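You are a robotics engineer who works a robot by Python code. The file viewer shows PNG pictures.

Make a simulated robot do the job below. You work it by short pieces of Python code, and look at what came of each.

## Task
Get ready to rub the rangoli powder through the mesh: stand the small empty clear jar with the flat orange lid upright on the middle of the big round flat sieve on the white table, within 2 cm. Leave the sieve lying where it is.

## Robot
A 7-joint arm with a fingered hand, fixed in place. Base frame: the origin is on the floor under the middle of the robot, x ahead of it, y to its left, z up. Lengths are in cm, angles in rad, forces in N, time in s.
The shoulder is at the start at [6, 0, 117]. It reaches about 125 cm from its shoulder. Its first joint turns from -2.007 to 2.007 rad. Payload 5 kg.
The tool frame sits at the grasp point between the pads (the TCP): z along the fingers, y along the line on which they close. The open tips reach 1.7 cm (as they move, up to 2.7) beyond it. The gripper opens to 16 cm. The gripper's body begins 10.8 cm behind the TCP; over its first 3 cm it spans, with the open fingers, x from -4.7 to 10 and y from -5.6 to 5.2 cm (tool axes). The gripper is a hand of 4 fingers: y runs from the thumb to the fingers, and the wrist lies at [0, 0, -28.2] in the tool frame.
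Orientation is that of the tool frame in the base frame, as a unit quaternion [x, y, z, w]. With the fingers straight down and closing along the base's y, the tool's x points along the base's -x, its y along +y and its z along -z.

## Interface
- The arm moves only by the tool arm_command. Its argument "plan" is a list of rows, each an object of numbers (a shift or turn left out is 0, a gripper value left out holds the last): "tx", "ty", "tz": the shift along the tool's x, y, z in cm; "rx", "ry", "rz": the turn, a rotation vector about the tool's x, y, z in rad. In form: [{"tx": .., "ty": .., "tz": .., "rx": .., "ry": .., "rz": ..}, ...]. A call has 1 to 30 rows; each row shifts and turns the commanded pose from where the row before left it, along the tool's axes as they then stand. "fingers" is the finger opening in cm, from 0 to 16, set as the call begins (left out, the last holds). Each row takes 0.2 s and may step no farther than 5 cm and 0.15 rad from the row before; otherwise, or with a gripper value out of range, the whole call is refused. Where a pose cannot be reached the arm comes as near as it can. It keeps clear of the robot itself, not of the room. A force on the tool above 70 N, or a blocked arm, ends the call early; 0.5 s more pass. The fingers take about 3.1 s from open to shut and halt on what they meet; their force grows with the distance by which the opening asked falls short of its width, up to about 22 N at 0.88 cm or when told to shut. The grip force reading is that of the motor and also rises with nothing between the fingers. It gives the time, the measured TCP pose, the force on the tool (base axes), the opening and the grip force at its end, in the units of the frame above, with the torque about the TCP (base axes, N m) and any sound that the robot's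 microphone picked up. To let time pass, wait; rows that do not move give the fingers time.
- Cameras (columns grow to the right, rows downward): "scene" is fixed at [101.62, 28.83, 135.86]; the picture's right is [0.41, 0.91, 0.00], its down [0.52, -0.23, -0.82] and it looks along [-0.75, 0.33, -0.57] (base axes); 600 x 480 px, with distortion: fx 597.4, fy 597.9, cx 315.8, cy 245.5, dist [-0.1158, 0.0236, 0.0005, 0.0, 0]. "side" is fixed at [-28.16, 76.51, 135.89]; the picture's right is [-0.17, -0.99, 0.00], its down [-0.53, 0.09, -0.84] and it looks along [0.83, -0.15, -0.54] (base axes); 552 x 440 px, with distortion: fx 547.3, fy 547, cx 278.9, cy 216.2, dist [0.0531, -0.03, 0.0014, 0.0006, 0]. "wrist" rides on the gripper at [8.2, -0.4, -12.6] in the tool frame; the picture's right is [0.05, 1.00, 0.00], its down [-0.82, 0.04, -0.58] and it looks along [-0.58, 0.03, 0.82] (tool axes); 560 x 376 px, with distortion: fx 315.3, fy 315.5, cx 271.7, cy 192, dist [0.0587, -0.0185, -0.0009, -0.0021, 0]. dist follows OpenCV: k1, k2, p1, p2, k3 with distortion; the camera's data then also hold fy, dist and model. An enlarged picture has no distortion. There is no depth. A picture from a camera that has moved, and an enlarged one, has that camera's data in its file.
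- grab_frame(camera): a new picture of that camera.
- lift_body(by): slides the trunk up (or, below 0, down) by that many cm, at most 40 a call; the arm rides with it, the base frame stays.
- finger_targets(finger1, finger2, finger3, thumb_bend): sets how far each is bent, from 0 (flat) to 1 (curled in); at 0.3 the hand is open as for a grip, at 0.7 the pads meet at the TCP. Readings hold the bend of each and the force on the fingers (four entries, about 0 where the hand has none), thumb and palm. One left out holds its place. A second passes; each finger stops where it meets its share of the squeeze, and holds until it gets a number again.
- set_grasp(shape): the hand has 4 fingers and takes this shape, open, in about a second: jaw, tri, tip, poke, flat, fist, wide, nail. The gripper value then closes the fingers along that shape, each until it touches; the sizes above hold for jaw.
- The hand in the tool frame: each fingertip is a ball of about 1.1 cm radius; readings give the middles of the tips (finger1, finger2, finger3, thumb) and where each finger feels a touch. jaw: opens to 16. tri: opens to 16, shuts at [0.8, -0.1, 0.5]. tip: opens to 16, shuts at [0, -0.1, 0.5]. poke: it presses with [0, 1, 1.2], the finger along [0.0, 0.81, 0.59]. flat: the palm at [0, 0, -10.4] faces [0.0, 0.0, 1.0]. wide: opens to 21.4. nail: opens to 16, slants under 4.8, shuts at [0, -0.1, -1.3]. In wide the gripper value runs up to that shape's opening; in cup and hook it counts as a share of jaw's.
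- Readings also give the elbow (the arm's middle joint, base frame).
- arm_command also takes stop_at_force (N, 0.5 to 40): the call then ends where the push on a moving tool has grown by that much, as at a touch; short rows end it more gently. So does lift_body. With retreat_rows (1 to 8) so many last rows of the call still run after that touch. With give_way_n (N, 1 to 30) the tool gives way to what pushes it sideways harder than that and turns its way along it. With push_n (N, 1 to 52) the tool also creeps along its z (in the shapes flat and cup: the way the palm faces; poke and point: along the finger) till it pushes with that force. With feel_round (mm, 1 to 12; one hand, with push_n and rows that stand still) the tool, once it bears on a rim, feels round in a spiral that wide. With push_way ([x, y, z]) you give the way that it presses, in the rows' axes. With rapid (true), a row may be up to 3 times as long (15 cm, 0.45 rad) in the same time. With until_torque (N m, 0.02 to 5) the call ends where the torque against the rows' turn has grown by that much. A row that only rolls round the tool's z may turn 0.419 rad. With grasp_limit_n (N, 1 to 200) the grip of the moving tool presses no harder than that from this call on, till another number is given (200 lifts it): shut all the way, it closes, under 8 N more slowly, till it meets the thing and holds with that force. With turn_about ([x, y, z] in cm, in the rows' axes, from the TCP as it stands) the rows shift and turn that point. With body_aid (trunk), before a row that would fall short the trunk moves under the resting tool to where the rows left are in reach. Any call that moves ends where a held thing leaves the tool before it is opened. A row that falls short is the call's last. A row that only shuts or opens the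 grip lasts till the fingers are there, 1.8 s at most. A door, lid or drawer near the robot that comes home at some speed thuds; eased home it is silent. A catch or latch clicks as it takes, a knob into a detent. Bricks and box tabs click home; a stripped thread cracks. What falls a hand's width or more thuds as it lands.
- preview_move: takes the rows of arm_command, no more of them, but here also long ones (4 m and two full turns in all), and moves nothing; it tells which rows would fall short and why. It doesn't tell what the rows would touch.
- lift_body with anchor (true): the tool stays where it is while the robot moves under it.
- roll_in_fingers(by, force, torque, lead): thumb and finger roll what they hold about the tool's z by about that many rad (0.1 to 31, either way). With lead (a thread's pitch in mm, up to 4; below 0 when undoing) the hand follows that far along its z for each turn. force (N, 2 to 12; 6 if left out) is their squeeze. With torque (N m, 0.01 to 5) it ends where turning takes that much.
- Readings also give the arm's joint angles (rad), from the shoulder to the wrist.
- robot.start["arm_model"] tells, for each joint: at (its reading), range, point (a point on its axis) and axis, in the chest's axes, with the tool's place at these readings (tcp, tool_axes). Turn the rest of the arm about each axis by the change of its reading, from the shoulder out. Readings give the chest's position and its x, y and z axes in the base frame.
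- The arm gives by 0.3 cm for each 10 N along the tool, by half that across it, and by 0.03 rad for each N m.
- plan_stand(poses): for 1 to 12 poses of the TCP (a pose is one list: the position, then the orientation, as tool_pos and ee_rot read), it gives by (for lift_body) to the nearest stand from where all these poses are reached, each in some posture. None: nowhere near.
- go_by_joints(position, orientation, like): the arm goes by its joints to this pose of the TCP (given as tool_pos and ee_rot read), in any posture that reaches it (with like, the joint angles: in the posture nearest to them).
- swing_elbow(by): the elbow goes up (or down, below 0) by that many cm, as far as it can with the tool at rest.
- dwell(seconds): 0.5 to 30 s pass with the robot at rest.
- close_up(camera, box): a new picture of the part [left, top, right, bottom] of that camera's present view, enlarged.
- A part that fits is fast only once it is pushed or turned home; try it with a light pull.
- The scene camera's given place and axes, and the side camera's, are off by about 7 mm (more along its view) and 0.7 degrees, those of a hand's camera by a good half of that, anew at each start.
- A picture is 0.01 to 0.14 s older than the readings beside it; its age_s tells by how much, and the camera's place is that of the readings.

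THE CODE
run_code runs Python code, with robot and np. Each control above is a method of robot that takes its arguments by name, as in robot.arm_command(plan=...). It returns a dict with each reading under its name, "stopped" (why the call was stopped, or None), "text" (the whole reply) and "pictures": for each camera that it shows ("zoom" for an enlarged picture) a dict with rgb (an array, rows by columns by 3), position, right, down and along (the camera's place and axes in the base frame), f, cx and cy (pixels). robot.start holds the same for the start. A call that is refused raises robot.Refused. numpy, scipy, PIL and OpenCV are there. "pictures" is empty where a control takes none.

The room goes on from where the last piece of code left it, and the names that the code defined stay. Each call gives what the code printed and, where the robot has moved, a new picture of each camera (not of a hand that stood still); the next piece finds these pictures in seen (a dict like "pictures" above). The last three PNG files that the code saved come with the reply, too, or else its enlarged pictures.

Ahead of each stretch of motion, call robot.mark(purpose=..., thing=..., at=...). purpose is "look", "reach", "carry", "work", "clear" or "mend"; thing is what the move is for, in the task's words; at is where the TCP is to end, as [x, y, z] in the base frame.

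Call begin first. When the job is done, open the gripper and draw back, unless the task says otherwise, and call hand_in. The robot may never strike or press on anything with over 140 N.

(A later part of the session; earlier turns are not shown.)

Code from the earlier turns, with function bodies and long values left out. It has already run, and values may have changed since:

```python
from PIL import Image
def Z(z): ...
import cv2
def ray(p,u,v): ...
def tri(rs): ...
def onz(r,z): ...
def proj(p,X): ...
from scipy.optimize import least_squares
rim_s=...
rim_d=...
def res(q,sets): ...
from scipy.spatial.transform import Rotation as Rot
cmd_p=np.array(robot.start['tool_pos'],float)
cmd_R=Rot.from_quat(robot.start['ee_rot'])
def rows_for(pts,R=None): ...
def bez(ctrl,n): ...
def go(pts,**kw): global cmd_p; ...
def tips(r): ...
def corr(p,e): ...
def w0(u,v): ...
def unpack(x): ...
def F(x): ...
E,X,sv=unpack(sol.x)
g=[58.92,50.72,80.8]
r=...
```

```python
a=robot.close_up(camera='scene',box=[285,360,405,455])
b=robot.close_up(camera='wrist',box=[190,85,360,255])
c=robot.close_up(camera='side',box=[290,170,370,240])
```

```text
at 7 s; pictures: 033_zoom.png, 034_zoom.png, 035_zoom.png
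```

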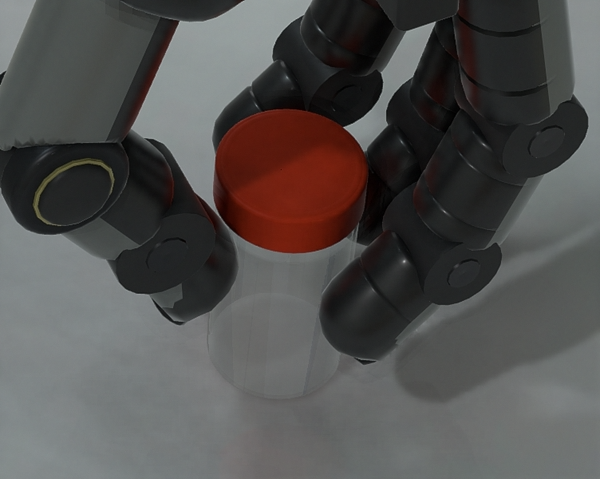

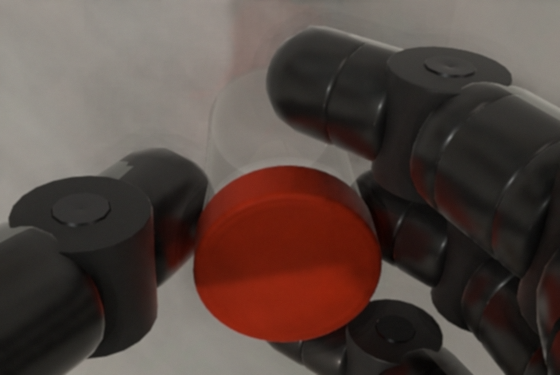

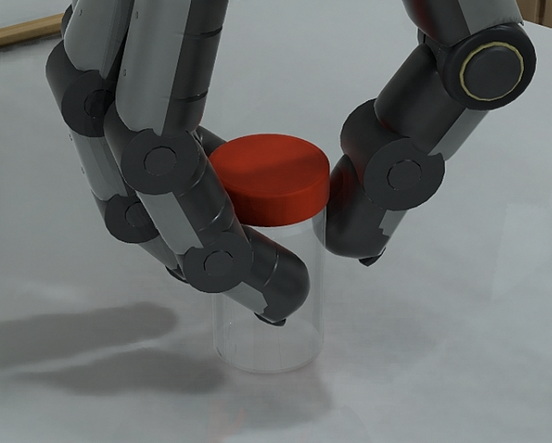

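```python
robot.mark(purpose='carry',thing='small clear jar with the orange lid, onto the big round flat sieve',at=[38.5,86.4,81.0])
r=go(bez([cmd_p,[58.92,50.72,93],[55,57,92],[38.5,86.4,93],[38.5,86.4,85.5]],18))
```

```text
time: 11.4
tool_pos: [38.65, 86.42, 85.49]
ee_rot: [-0.002, 1.0, -0.001, -0.001]
contact_force: [0.0, 0.3, 0.0]
torque: [0.03, 0.03, -0.01]
finger_gap: 1.83
grip_force: 8.2
shape: jaw
bend: [0.72, 0.62, 0.72, 0.63]
finger forces: [0.1, 4.9, 0.1, 0.1, 4.9, 0.0]
fingertips: [[2.95, 0.62, 0.38], [0.01, 2.67, 0.73], [-3.0, 0.72, 0.36], [0.03, -2.48, 0.44]]
touch: [-, [0.04, 1.74, 0.63], -, [-0.03, -1.41, 0.47]]
joint angles: [-1.147, 1.25, 0.18, 0.756, -0.188, 1.148, -0.29]
elbow: [25.38, 44.49, 129.13]
joints allow a turn about the tool's z of: [3.491, -2.967]
trunk travel left (down, up): [-52.5, 46.5]
chest position: [-0.05, 0.09, 117.07]
chest axes: [[1.0, 0.0, 0.0], [0.0, 1.0, -0.0005], [0.0, 0.0005, 1.0]]
at 11 s; pictures: scene, wrist, side
```

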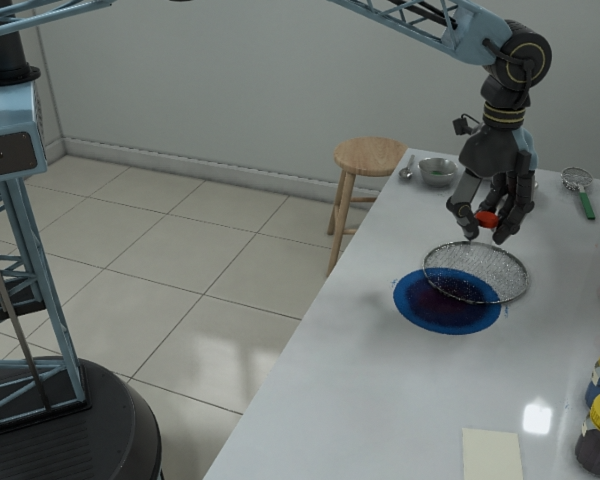

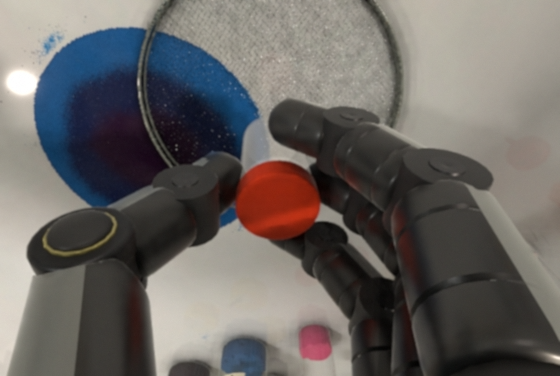

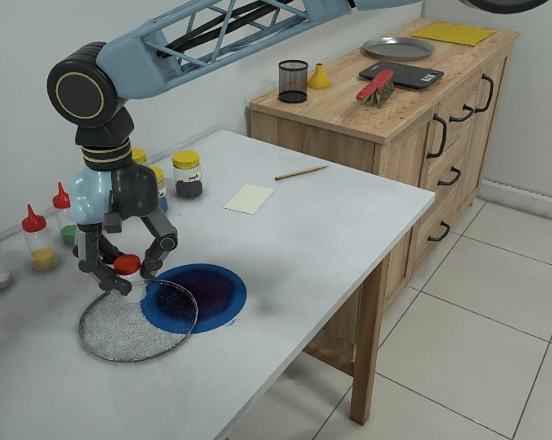

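```python
r2=r
w5=robot.close_up(camera='wrist',box=[125,0,420,198])
s5=robot.close_up(camera='scene',box=[445,195,525,275])
d5=robot.close_up(camera='side',box=[90,240,170,315])
for nm,z,c in (('w',w5,'w'),('s',s5,'s'),('d',d5,'d')):
    p=corr(Z(z),E[c]); im=Z(z)['rgb'].copy()
    th=np.linspace(0,2*np.pi,72)
    for u,v in proj(p,np.stack([sv[0]+sv[3]*np.cos(th),sv[1]+sv[3]*np.sin(th),sv[2]+0*th],1)):
        cv2.circle(im,(int(round(u)),int(round(v))),1,(0,255,0),-1)
    for u,v in proj(p,tips(r2)): cv2.circle(im,(int(round(u)),int(round(v))),2,(255,255,0),-1)
    Image.fromarray(im).resize((im.shape[1]*2,im.shape[0]*2),Image.BICUBIC).save(f'o_{nm}.png')
```

```text
at 11 s; pictures: o_w.png, o_s.png, o_d.png
```

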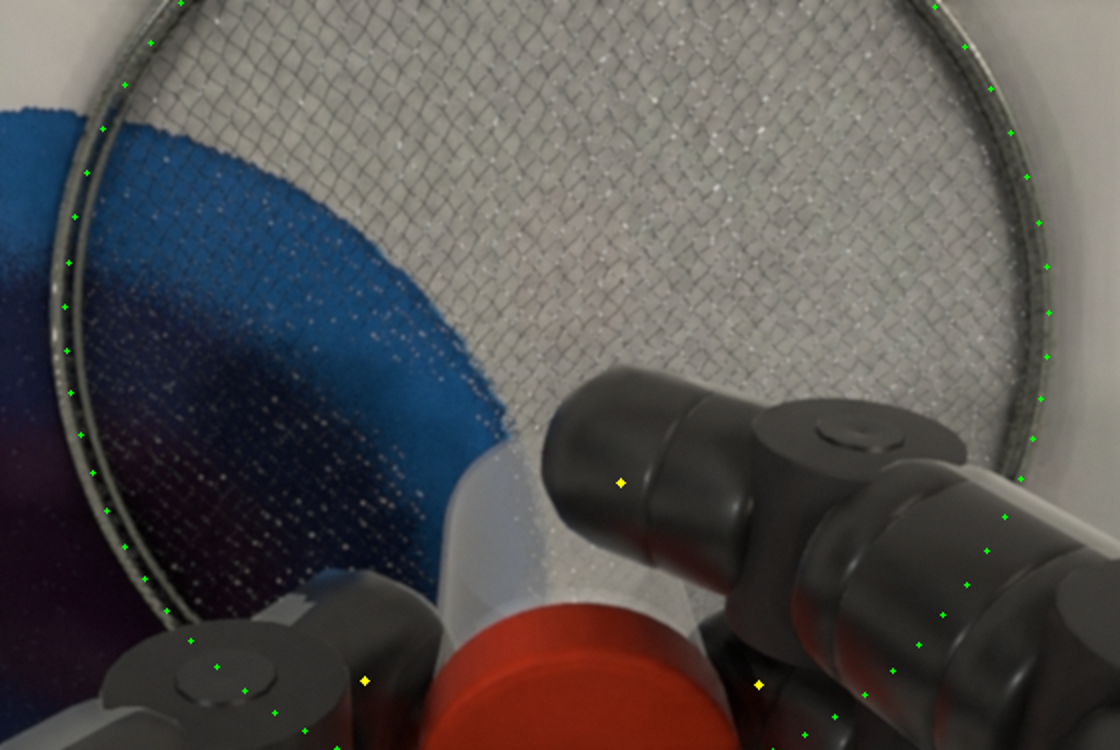

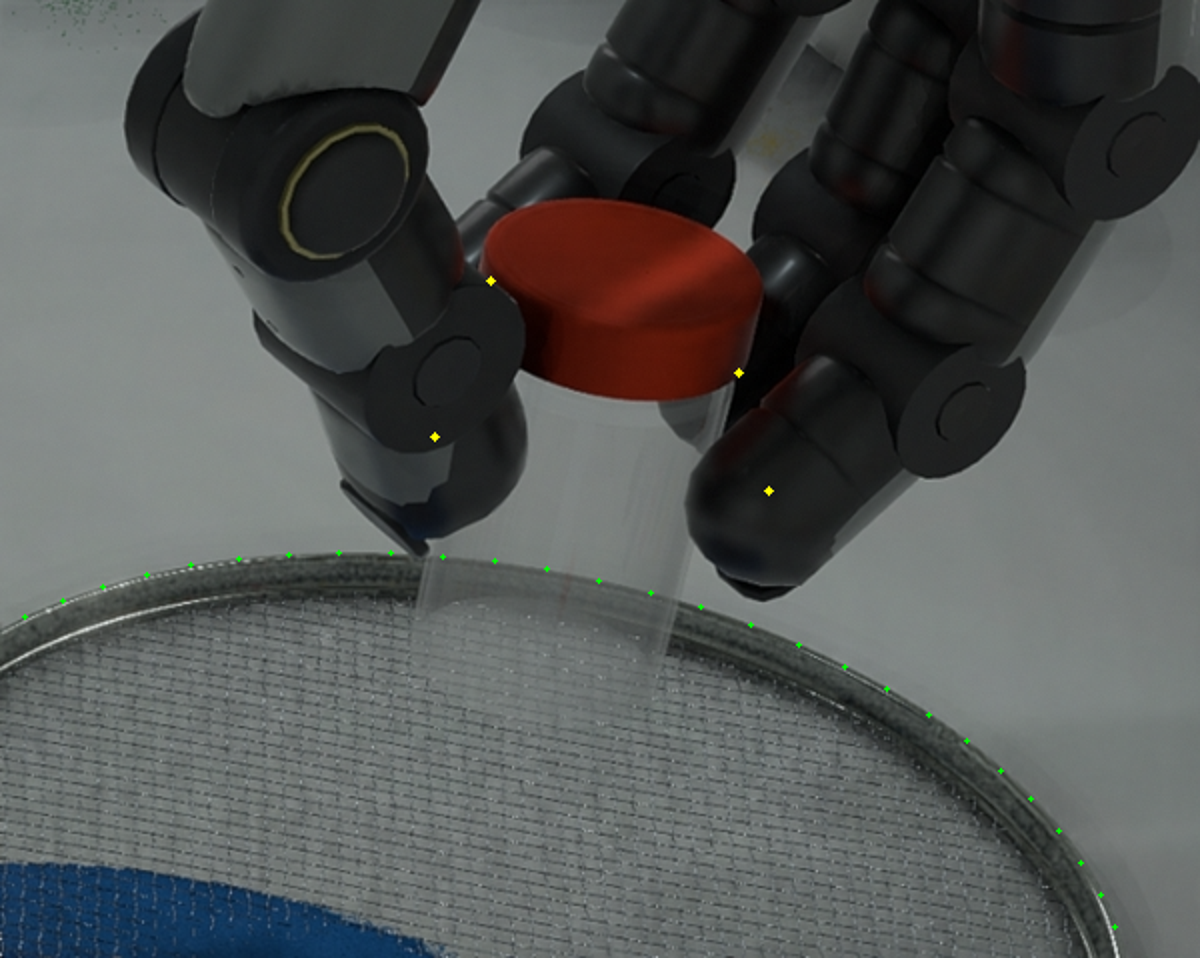

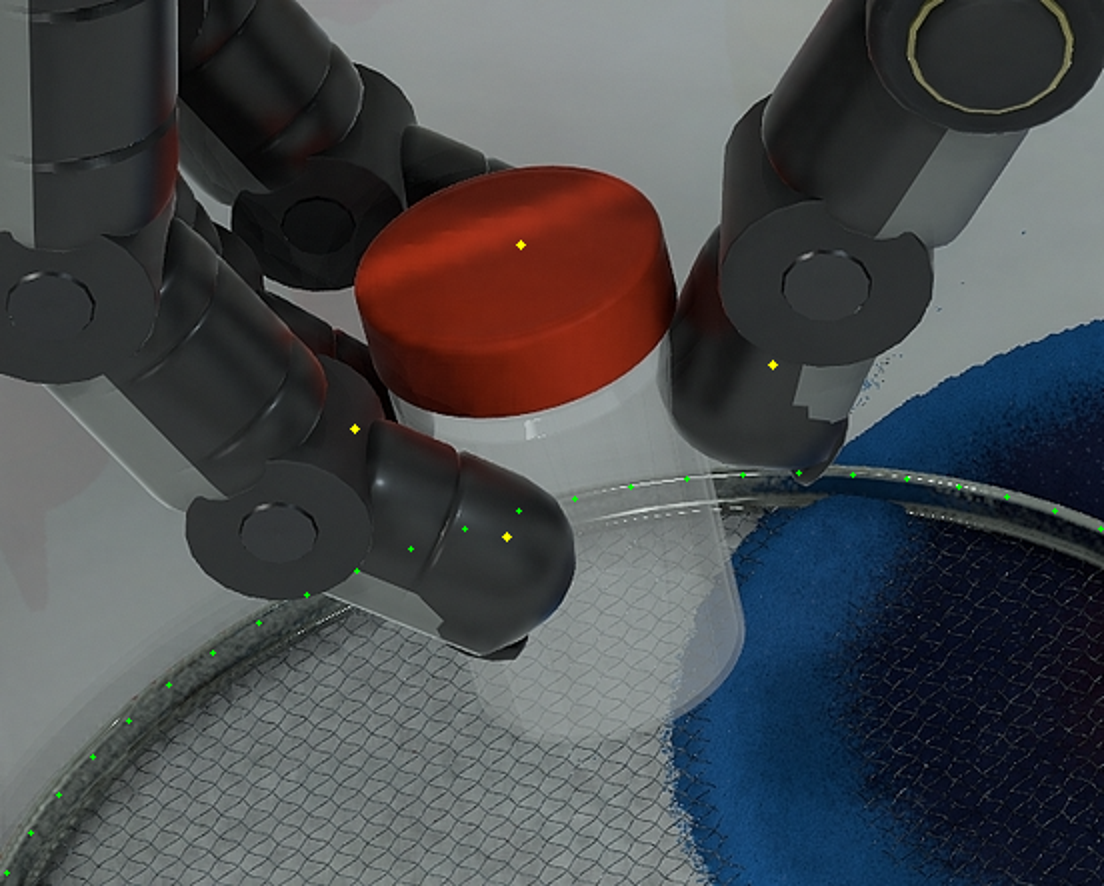

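```python
ps,pd,pw=corr(Z(s5),E['s']),corr(Z(d5),E['d']),corr(Z(w5),E['w'])
h=lambda u,v:((u+.5)/2-.5,(v+.5)/2-.5)
top,e1=tri([ray(ps,*h(622,262)),ray(pd,*h(510,256))]); bot,e2=tri([ray(ps,*h(533,665)),ray(pd,*h(612,655))])
ax=(top-bot); print(top,e1,bot,e2,np.linalg.norm(ax),np.degrees(ax[:2]/ax[2]))
# axis from the silhouette lines
def plane(p,a,b):
    n=np.cross(ray(p,*h(*a))[1],ray(p,*h(*b))[1]); return n/np.linalg.norm(n)
N=np.array([plane(ps,(733,385),(668,655)),plane(ps,(424,560),(412,625)),plane(pd,(668,350),(744,620)),plane(pw,(441,620),(446,520))])
N[1]*=0.3;N[3]*=0.3
a_=np.linalg.svd(N)[2][-1]; print(np.degrees(a_[:2]/a_[2]))
rim_w=[h(*q) for q in [(165,10),(110,92),(72,180),(55,290),(60,390),(88,490),(130,570),(165,618),(945,10),(995,85),(1030,175),(1047,290),(1040,400),(1022,470)]]
for zz in (76.5,76.8,77.0):
    q=least_squares(lambda q:res([q[0],q[1],zz,q[2]],[(pw,rim_w)]),[38,86,9]); print(zz,q.x,np.std(q.fun))
```

```text
[38.583 86.778 87.135] [0.08335584026016085, 0.08335584026017373] [38.631 86.462 80.616] [0.06447459932900589, 0.06447459932901095] 6.526955964979214 [-0.423  2.781]
[-1.772  4.265]
76.5 [38.428 86.269  8.999] 0.02868951750379913
76.8 [38.311 86.266  8.874] 0.028291360209446722
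77.0 [38.233 86.264  8.791] 0.028025922013214032
at 11 s; pictures: none, as the robot has not moved
```

```python
def rows_pose(poses):
    rows=[];p=cmd_p.copy();R=cmd_R
    for q,Rq in poses:
        d=R.inv().apply(np.array(q)-p); w=(R.inv()*Rq).as_rotvec()
        rows.append(dict(tx=float(d[0]),ty=float(d[1]),tz=float(d[2]),rx=float(w[0]),ry=float(w[1]),rz=float(w[2]))); p=np.array(q,float);R=Rq
    return rows
end=np.array([38.35,86.02,82.0]); poses=[]
for t in np.linspace(0,1,9)[1:]:
    poses.append((cmd_p+(end-cmd_p)*t, Rot.from_rotvec([0.052*t,0.008*t,0])*cmd_R))
Rl=poses[-1][1]
for zz in [81.7,81.5,81.35,81.2,81.08,80.96,80.84,80.72,80.6,80.5]:
    poses.append((np.array([end[0],end[1],zz]),Rl))
robot.mark(purpose='carry',thing='small clear jar with the orange lid, onto the middle of the sieve',at=[38.35,86.02,81.0])
r=robot.arm_command(plan=rows_pose(poses),stop_at_force=2.0); print(r['text'])
r3=r
w6=robot.close_up(camera='wrist',box=[150,60,400,240])
s6=robot.close_up(camera='scene',box=[435,215,525,305])
d6=robot.close_up(camera='side',box=[90,262,180,342])
```

```text
time: 15.2
tool_pos: [38.44, 86.1, 80.82]
ee_rot: [0.0, 1.0, 0.025, -0.003]
contact_force: [0.7, -0.3, 1.0]
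torque: [0.01, -0.01, -0.02]
finger_gap: 1.83
grip_force: 7.6
shape: jaw
bend: [0.72, 0.63, 0.72, 0.63]
finger forces: [0.1, 5.6, 0.1, 0.0, 5.5, 0.0]
fingertips: [[2.95, 0.62, 0.38], [0.03, 2.45, 0.58], [-3.0, 0.72, 0.36], [0.03, -2.48, 0.44]]
touch: [-, [-0.02, 1.75, 0.59], -, [0.01, -1.45, 0.52]]
joint angles: [-1.127, 1.257, 0.188, 0.852, -0.185, 0.998, -0.291]
elbow: [26.37, 44.46, 128.3]
joints allow a turn about the tool's z of: [3.665, -2.967]
trunk travel left (down, up): [-52.6, 46.4]
chest position: [-0.04, 0.08, 117.06]
chest axes: [[1.0, 0.0, -0.0001], [0.0, 1.0, -0.0004], [0.0001, 0.0004, 1.0]]
stopped in row 16: the force on the tool changed by as much as was asked; the commanded pose now lies on the row's line, as far along as the tool got
at 15 s; pictures: scene, wrist, side, 042_zoom.png, 043_zoom.png, 044_zoom.png
```

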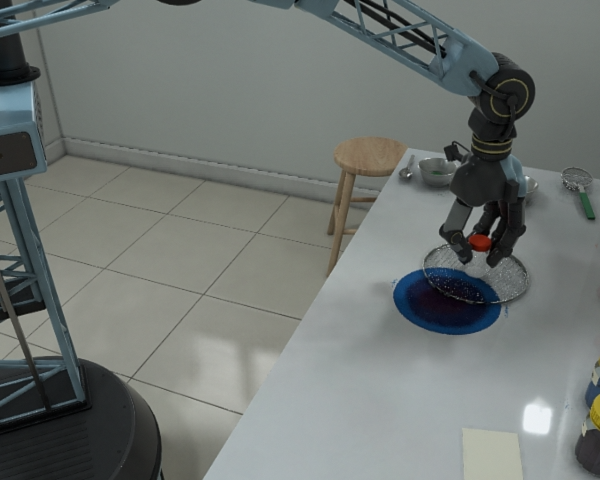

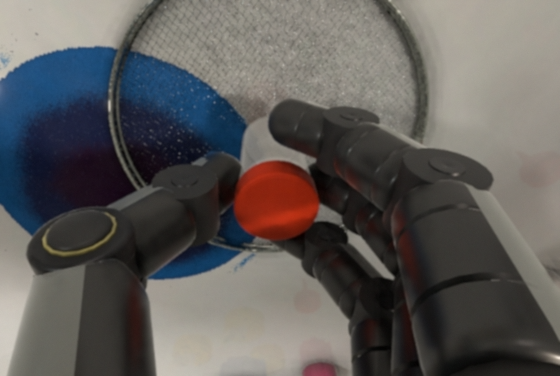

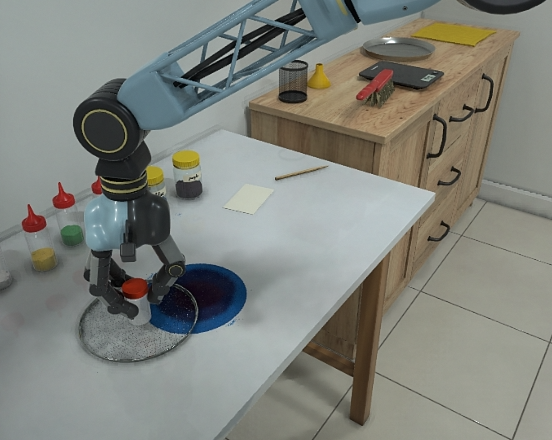

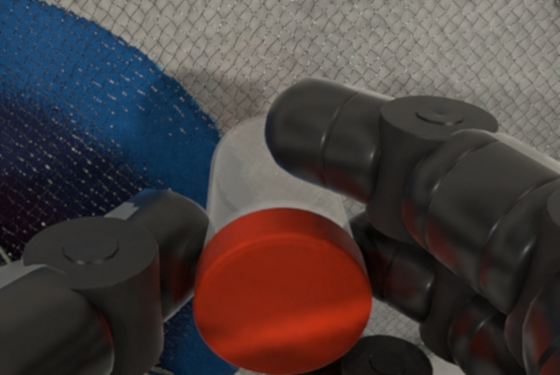

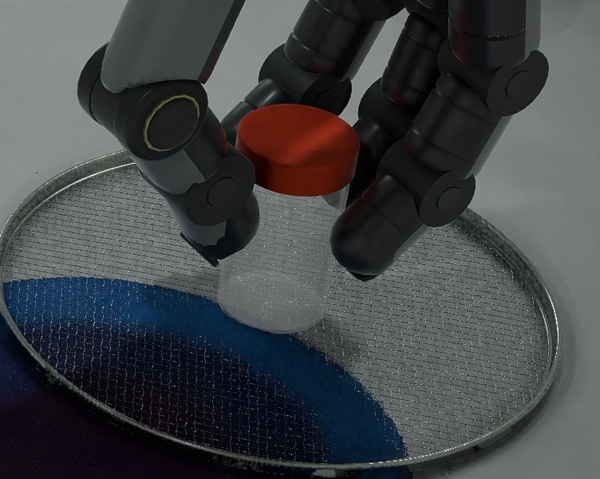

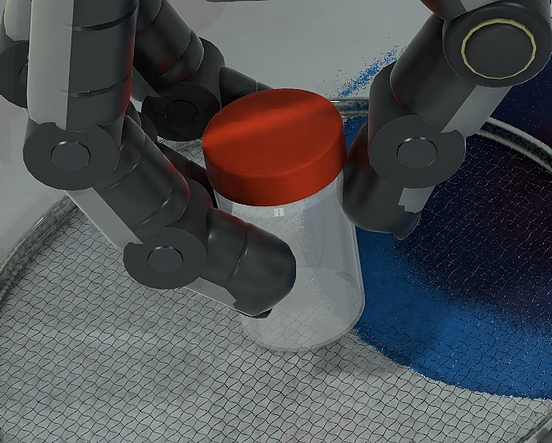

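```python
ps,pd=corr(Z(s6),E['s']),corr(Z(d6),E['d'])
top,e1=tri([ray(ps,298,134),ray(pd,273,130)]); bot,e2=tri([ray(ps,271,302),ray(pd,302,308)])
ax=(top-bot); print(top,e1,bot,e2,np.linalg.norm(ax),np.degrees(ax[:2]/ax[2]))
```

```text
[38.498 86.242 82.669] [0.07018244181844312, 0.07018244181842608] [38.551 86.346 76.139] [0.06692570724498798, 0.06692570724497222] 6.531141433896785 [-0.464 -0.908]
at 15 s; pictures: none, as the robot has not moved
```

```python
cmd_R=Rl; cmd_p=np.array([38.35,86.02,80.8])
robot.mark(purpose='clear',thing='small clear jar with the orange lid',at=[37.5,84.0,98.0])
r=robot.arm_command(plan=[{}],fingers=7.5); print(r['text'])
if r['finger_gap']>6 and max(r['finger forces'])<0.4:
    r=go(bez([cmd_p,[38.35,86.02,92],[37.5,84,98]],8))
```

```text
time: 17.3
tool_pos: [38.43, 86.11, 80.79]
ee_rot: [0.0, 1.0, 0.025, -0.003]
contact_force: [-0.1, -0.9, -0.9]
mean force: [0.14, 0.07, 0.26]
torque: [-0.03, -0.02, -0.02]
finger_gap: 7.6
grip_force: 0.0
shape: jaw
bend: [0.51, 0.5, 0.51, 0.51]
finger forces: [0.0, 0.1, 0.0, 0.0, 0.0, 0.0]
fingertips: [[2.99, 4.79, 0.58], [0.03, 5.01, 0.67], [-3.03, 4.79, 0.53], [-0.01, -5.12, 0.42]]
joint angles: [-1.127, 1.257, 0.19, 0.853, -0.185, 0.998, -0.291]
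elbow: [26.37, 44.46, 128.3]
joints allow a turn about the tool's z of: [3.665, -2.967]
trunk travel left (down, up): [-52.6, 46.4]
chest position: [-0.04, 0.09, 117.07]
chest axes: [[1.0, 0.0, -0.0001], [0.0, 1.0, -0.0005], [0.0001, 0.0005, 1.0]]
time: 19.3
tool_pos: [37.61, 84.12, 97.95]
ee_rot: [-0.001, 1.0, 0.026, -0.002]
contact_force: [0.6, -0.4, 0.5]
torque: [-0.01, -0.01, 0.01]
finger_gap: 7.57
grip_force: 0.0
shape: jaw
bend: [0.51, 0.51, 0.51, 0.51]
finger forces: [0.1, 0.1, 0.0, 0.0, 0.0, 0.0]
fingertips: [[2.99, 4.79, 0.58], [0.03, 4.82, 0.71], [-3.03, 4.79, 0.53], [-0.01, -5.12, 0.42]]
joint angles: [-1.11, 1.011, 0.209, 0.972, -0.169, 1.126, -0.283]
elbow: [24.9, 40.21, 139.82]
joints allow a turn about the tool's z of: [3.665, -2.967]
trunk travel left (down, up): [-52.6, 46.4]
chest position: [-0.04, 0.07, 117.06]
chest axes: [[1.0, 0.0, -0.0001], [0.0, 1.0, -0.0003], [0.0001, 0.0003, 1.0]]
at 19 s; pictures: scene, wrist, side
```

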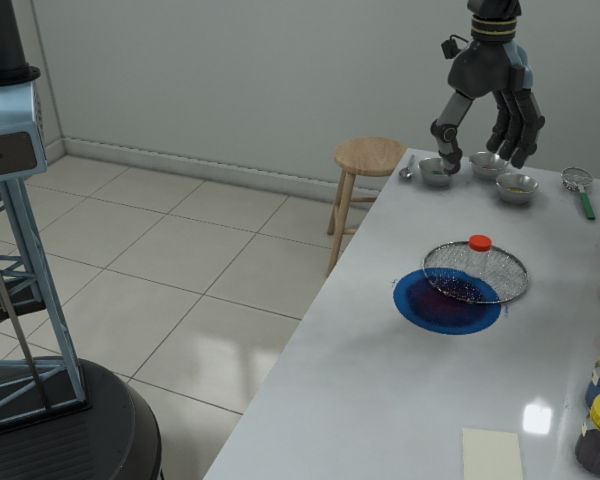

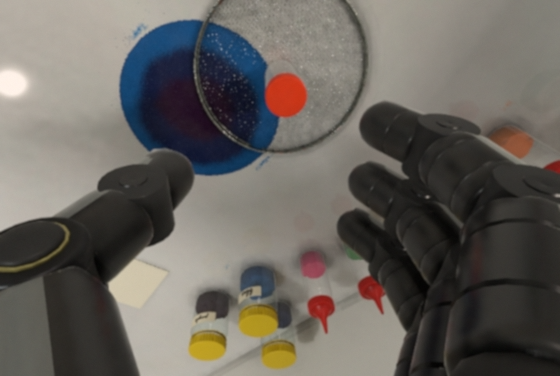

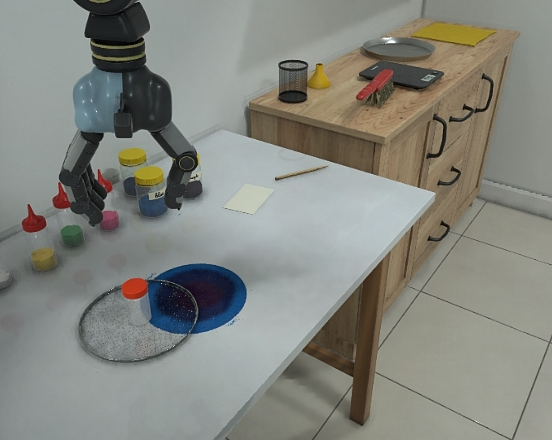

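```python
s7=robot.close_up(camera='scene',box=[400,215,550,335])
d7=robot.close_up(camera='side',box=[65,265,215,375])
w7=robot.close_up(camera='wrist',box=[440,90,560,200])
for nm,z,c,rim in (('s',s7,'s',rim_s),('d',d7,'d',rim_d)):
    p=corr(Z(z),E[c]); im=Z(z)['rgb'].copy()
    for u,v in rim: cv2.circle(im,(u,v),2,(0,255,0),-1)
    for u,v in proj(p,[[38.4,86.3,76.14],[38.4,86.3,82.67]]): cv2.drawMarker(im,(int(round(u)),int(round(v))),(255,255,0),cv2.MARKER_CROSS,8)
    Image.fromarray(im).save(f'f_{nm}.png')
Image.fromarray(Z(w7)['rgb']).save('f_w.png')
```

```text
at 19 s; pictures: f_s.png, f_d.png, f_w.png
```

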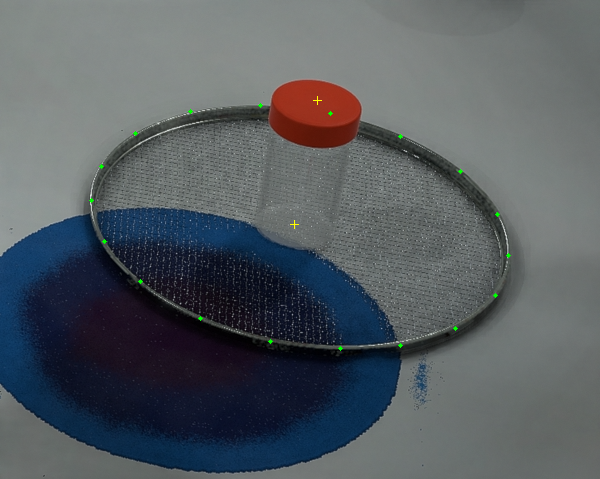

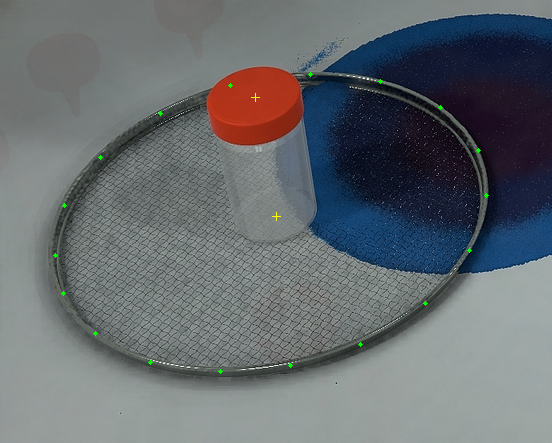

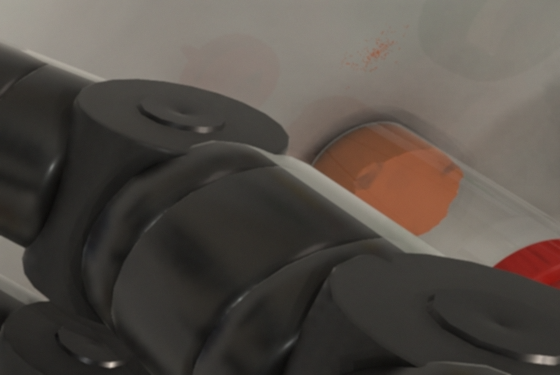

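Request:
hand_in()

```text
Handed in.
```

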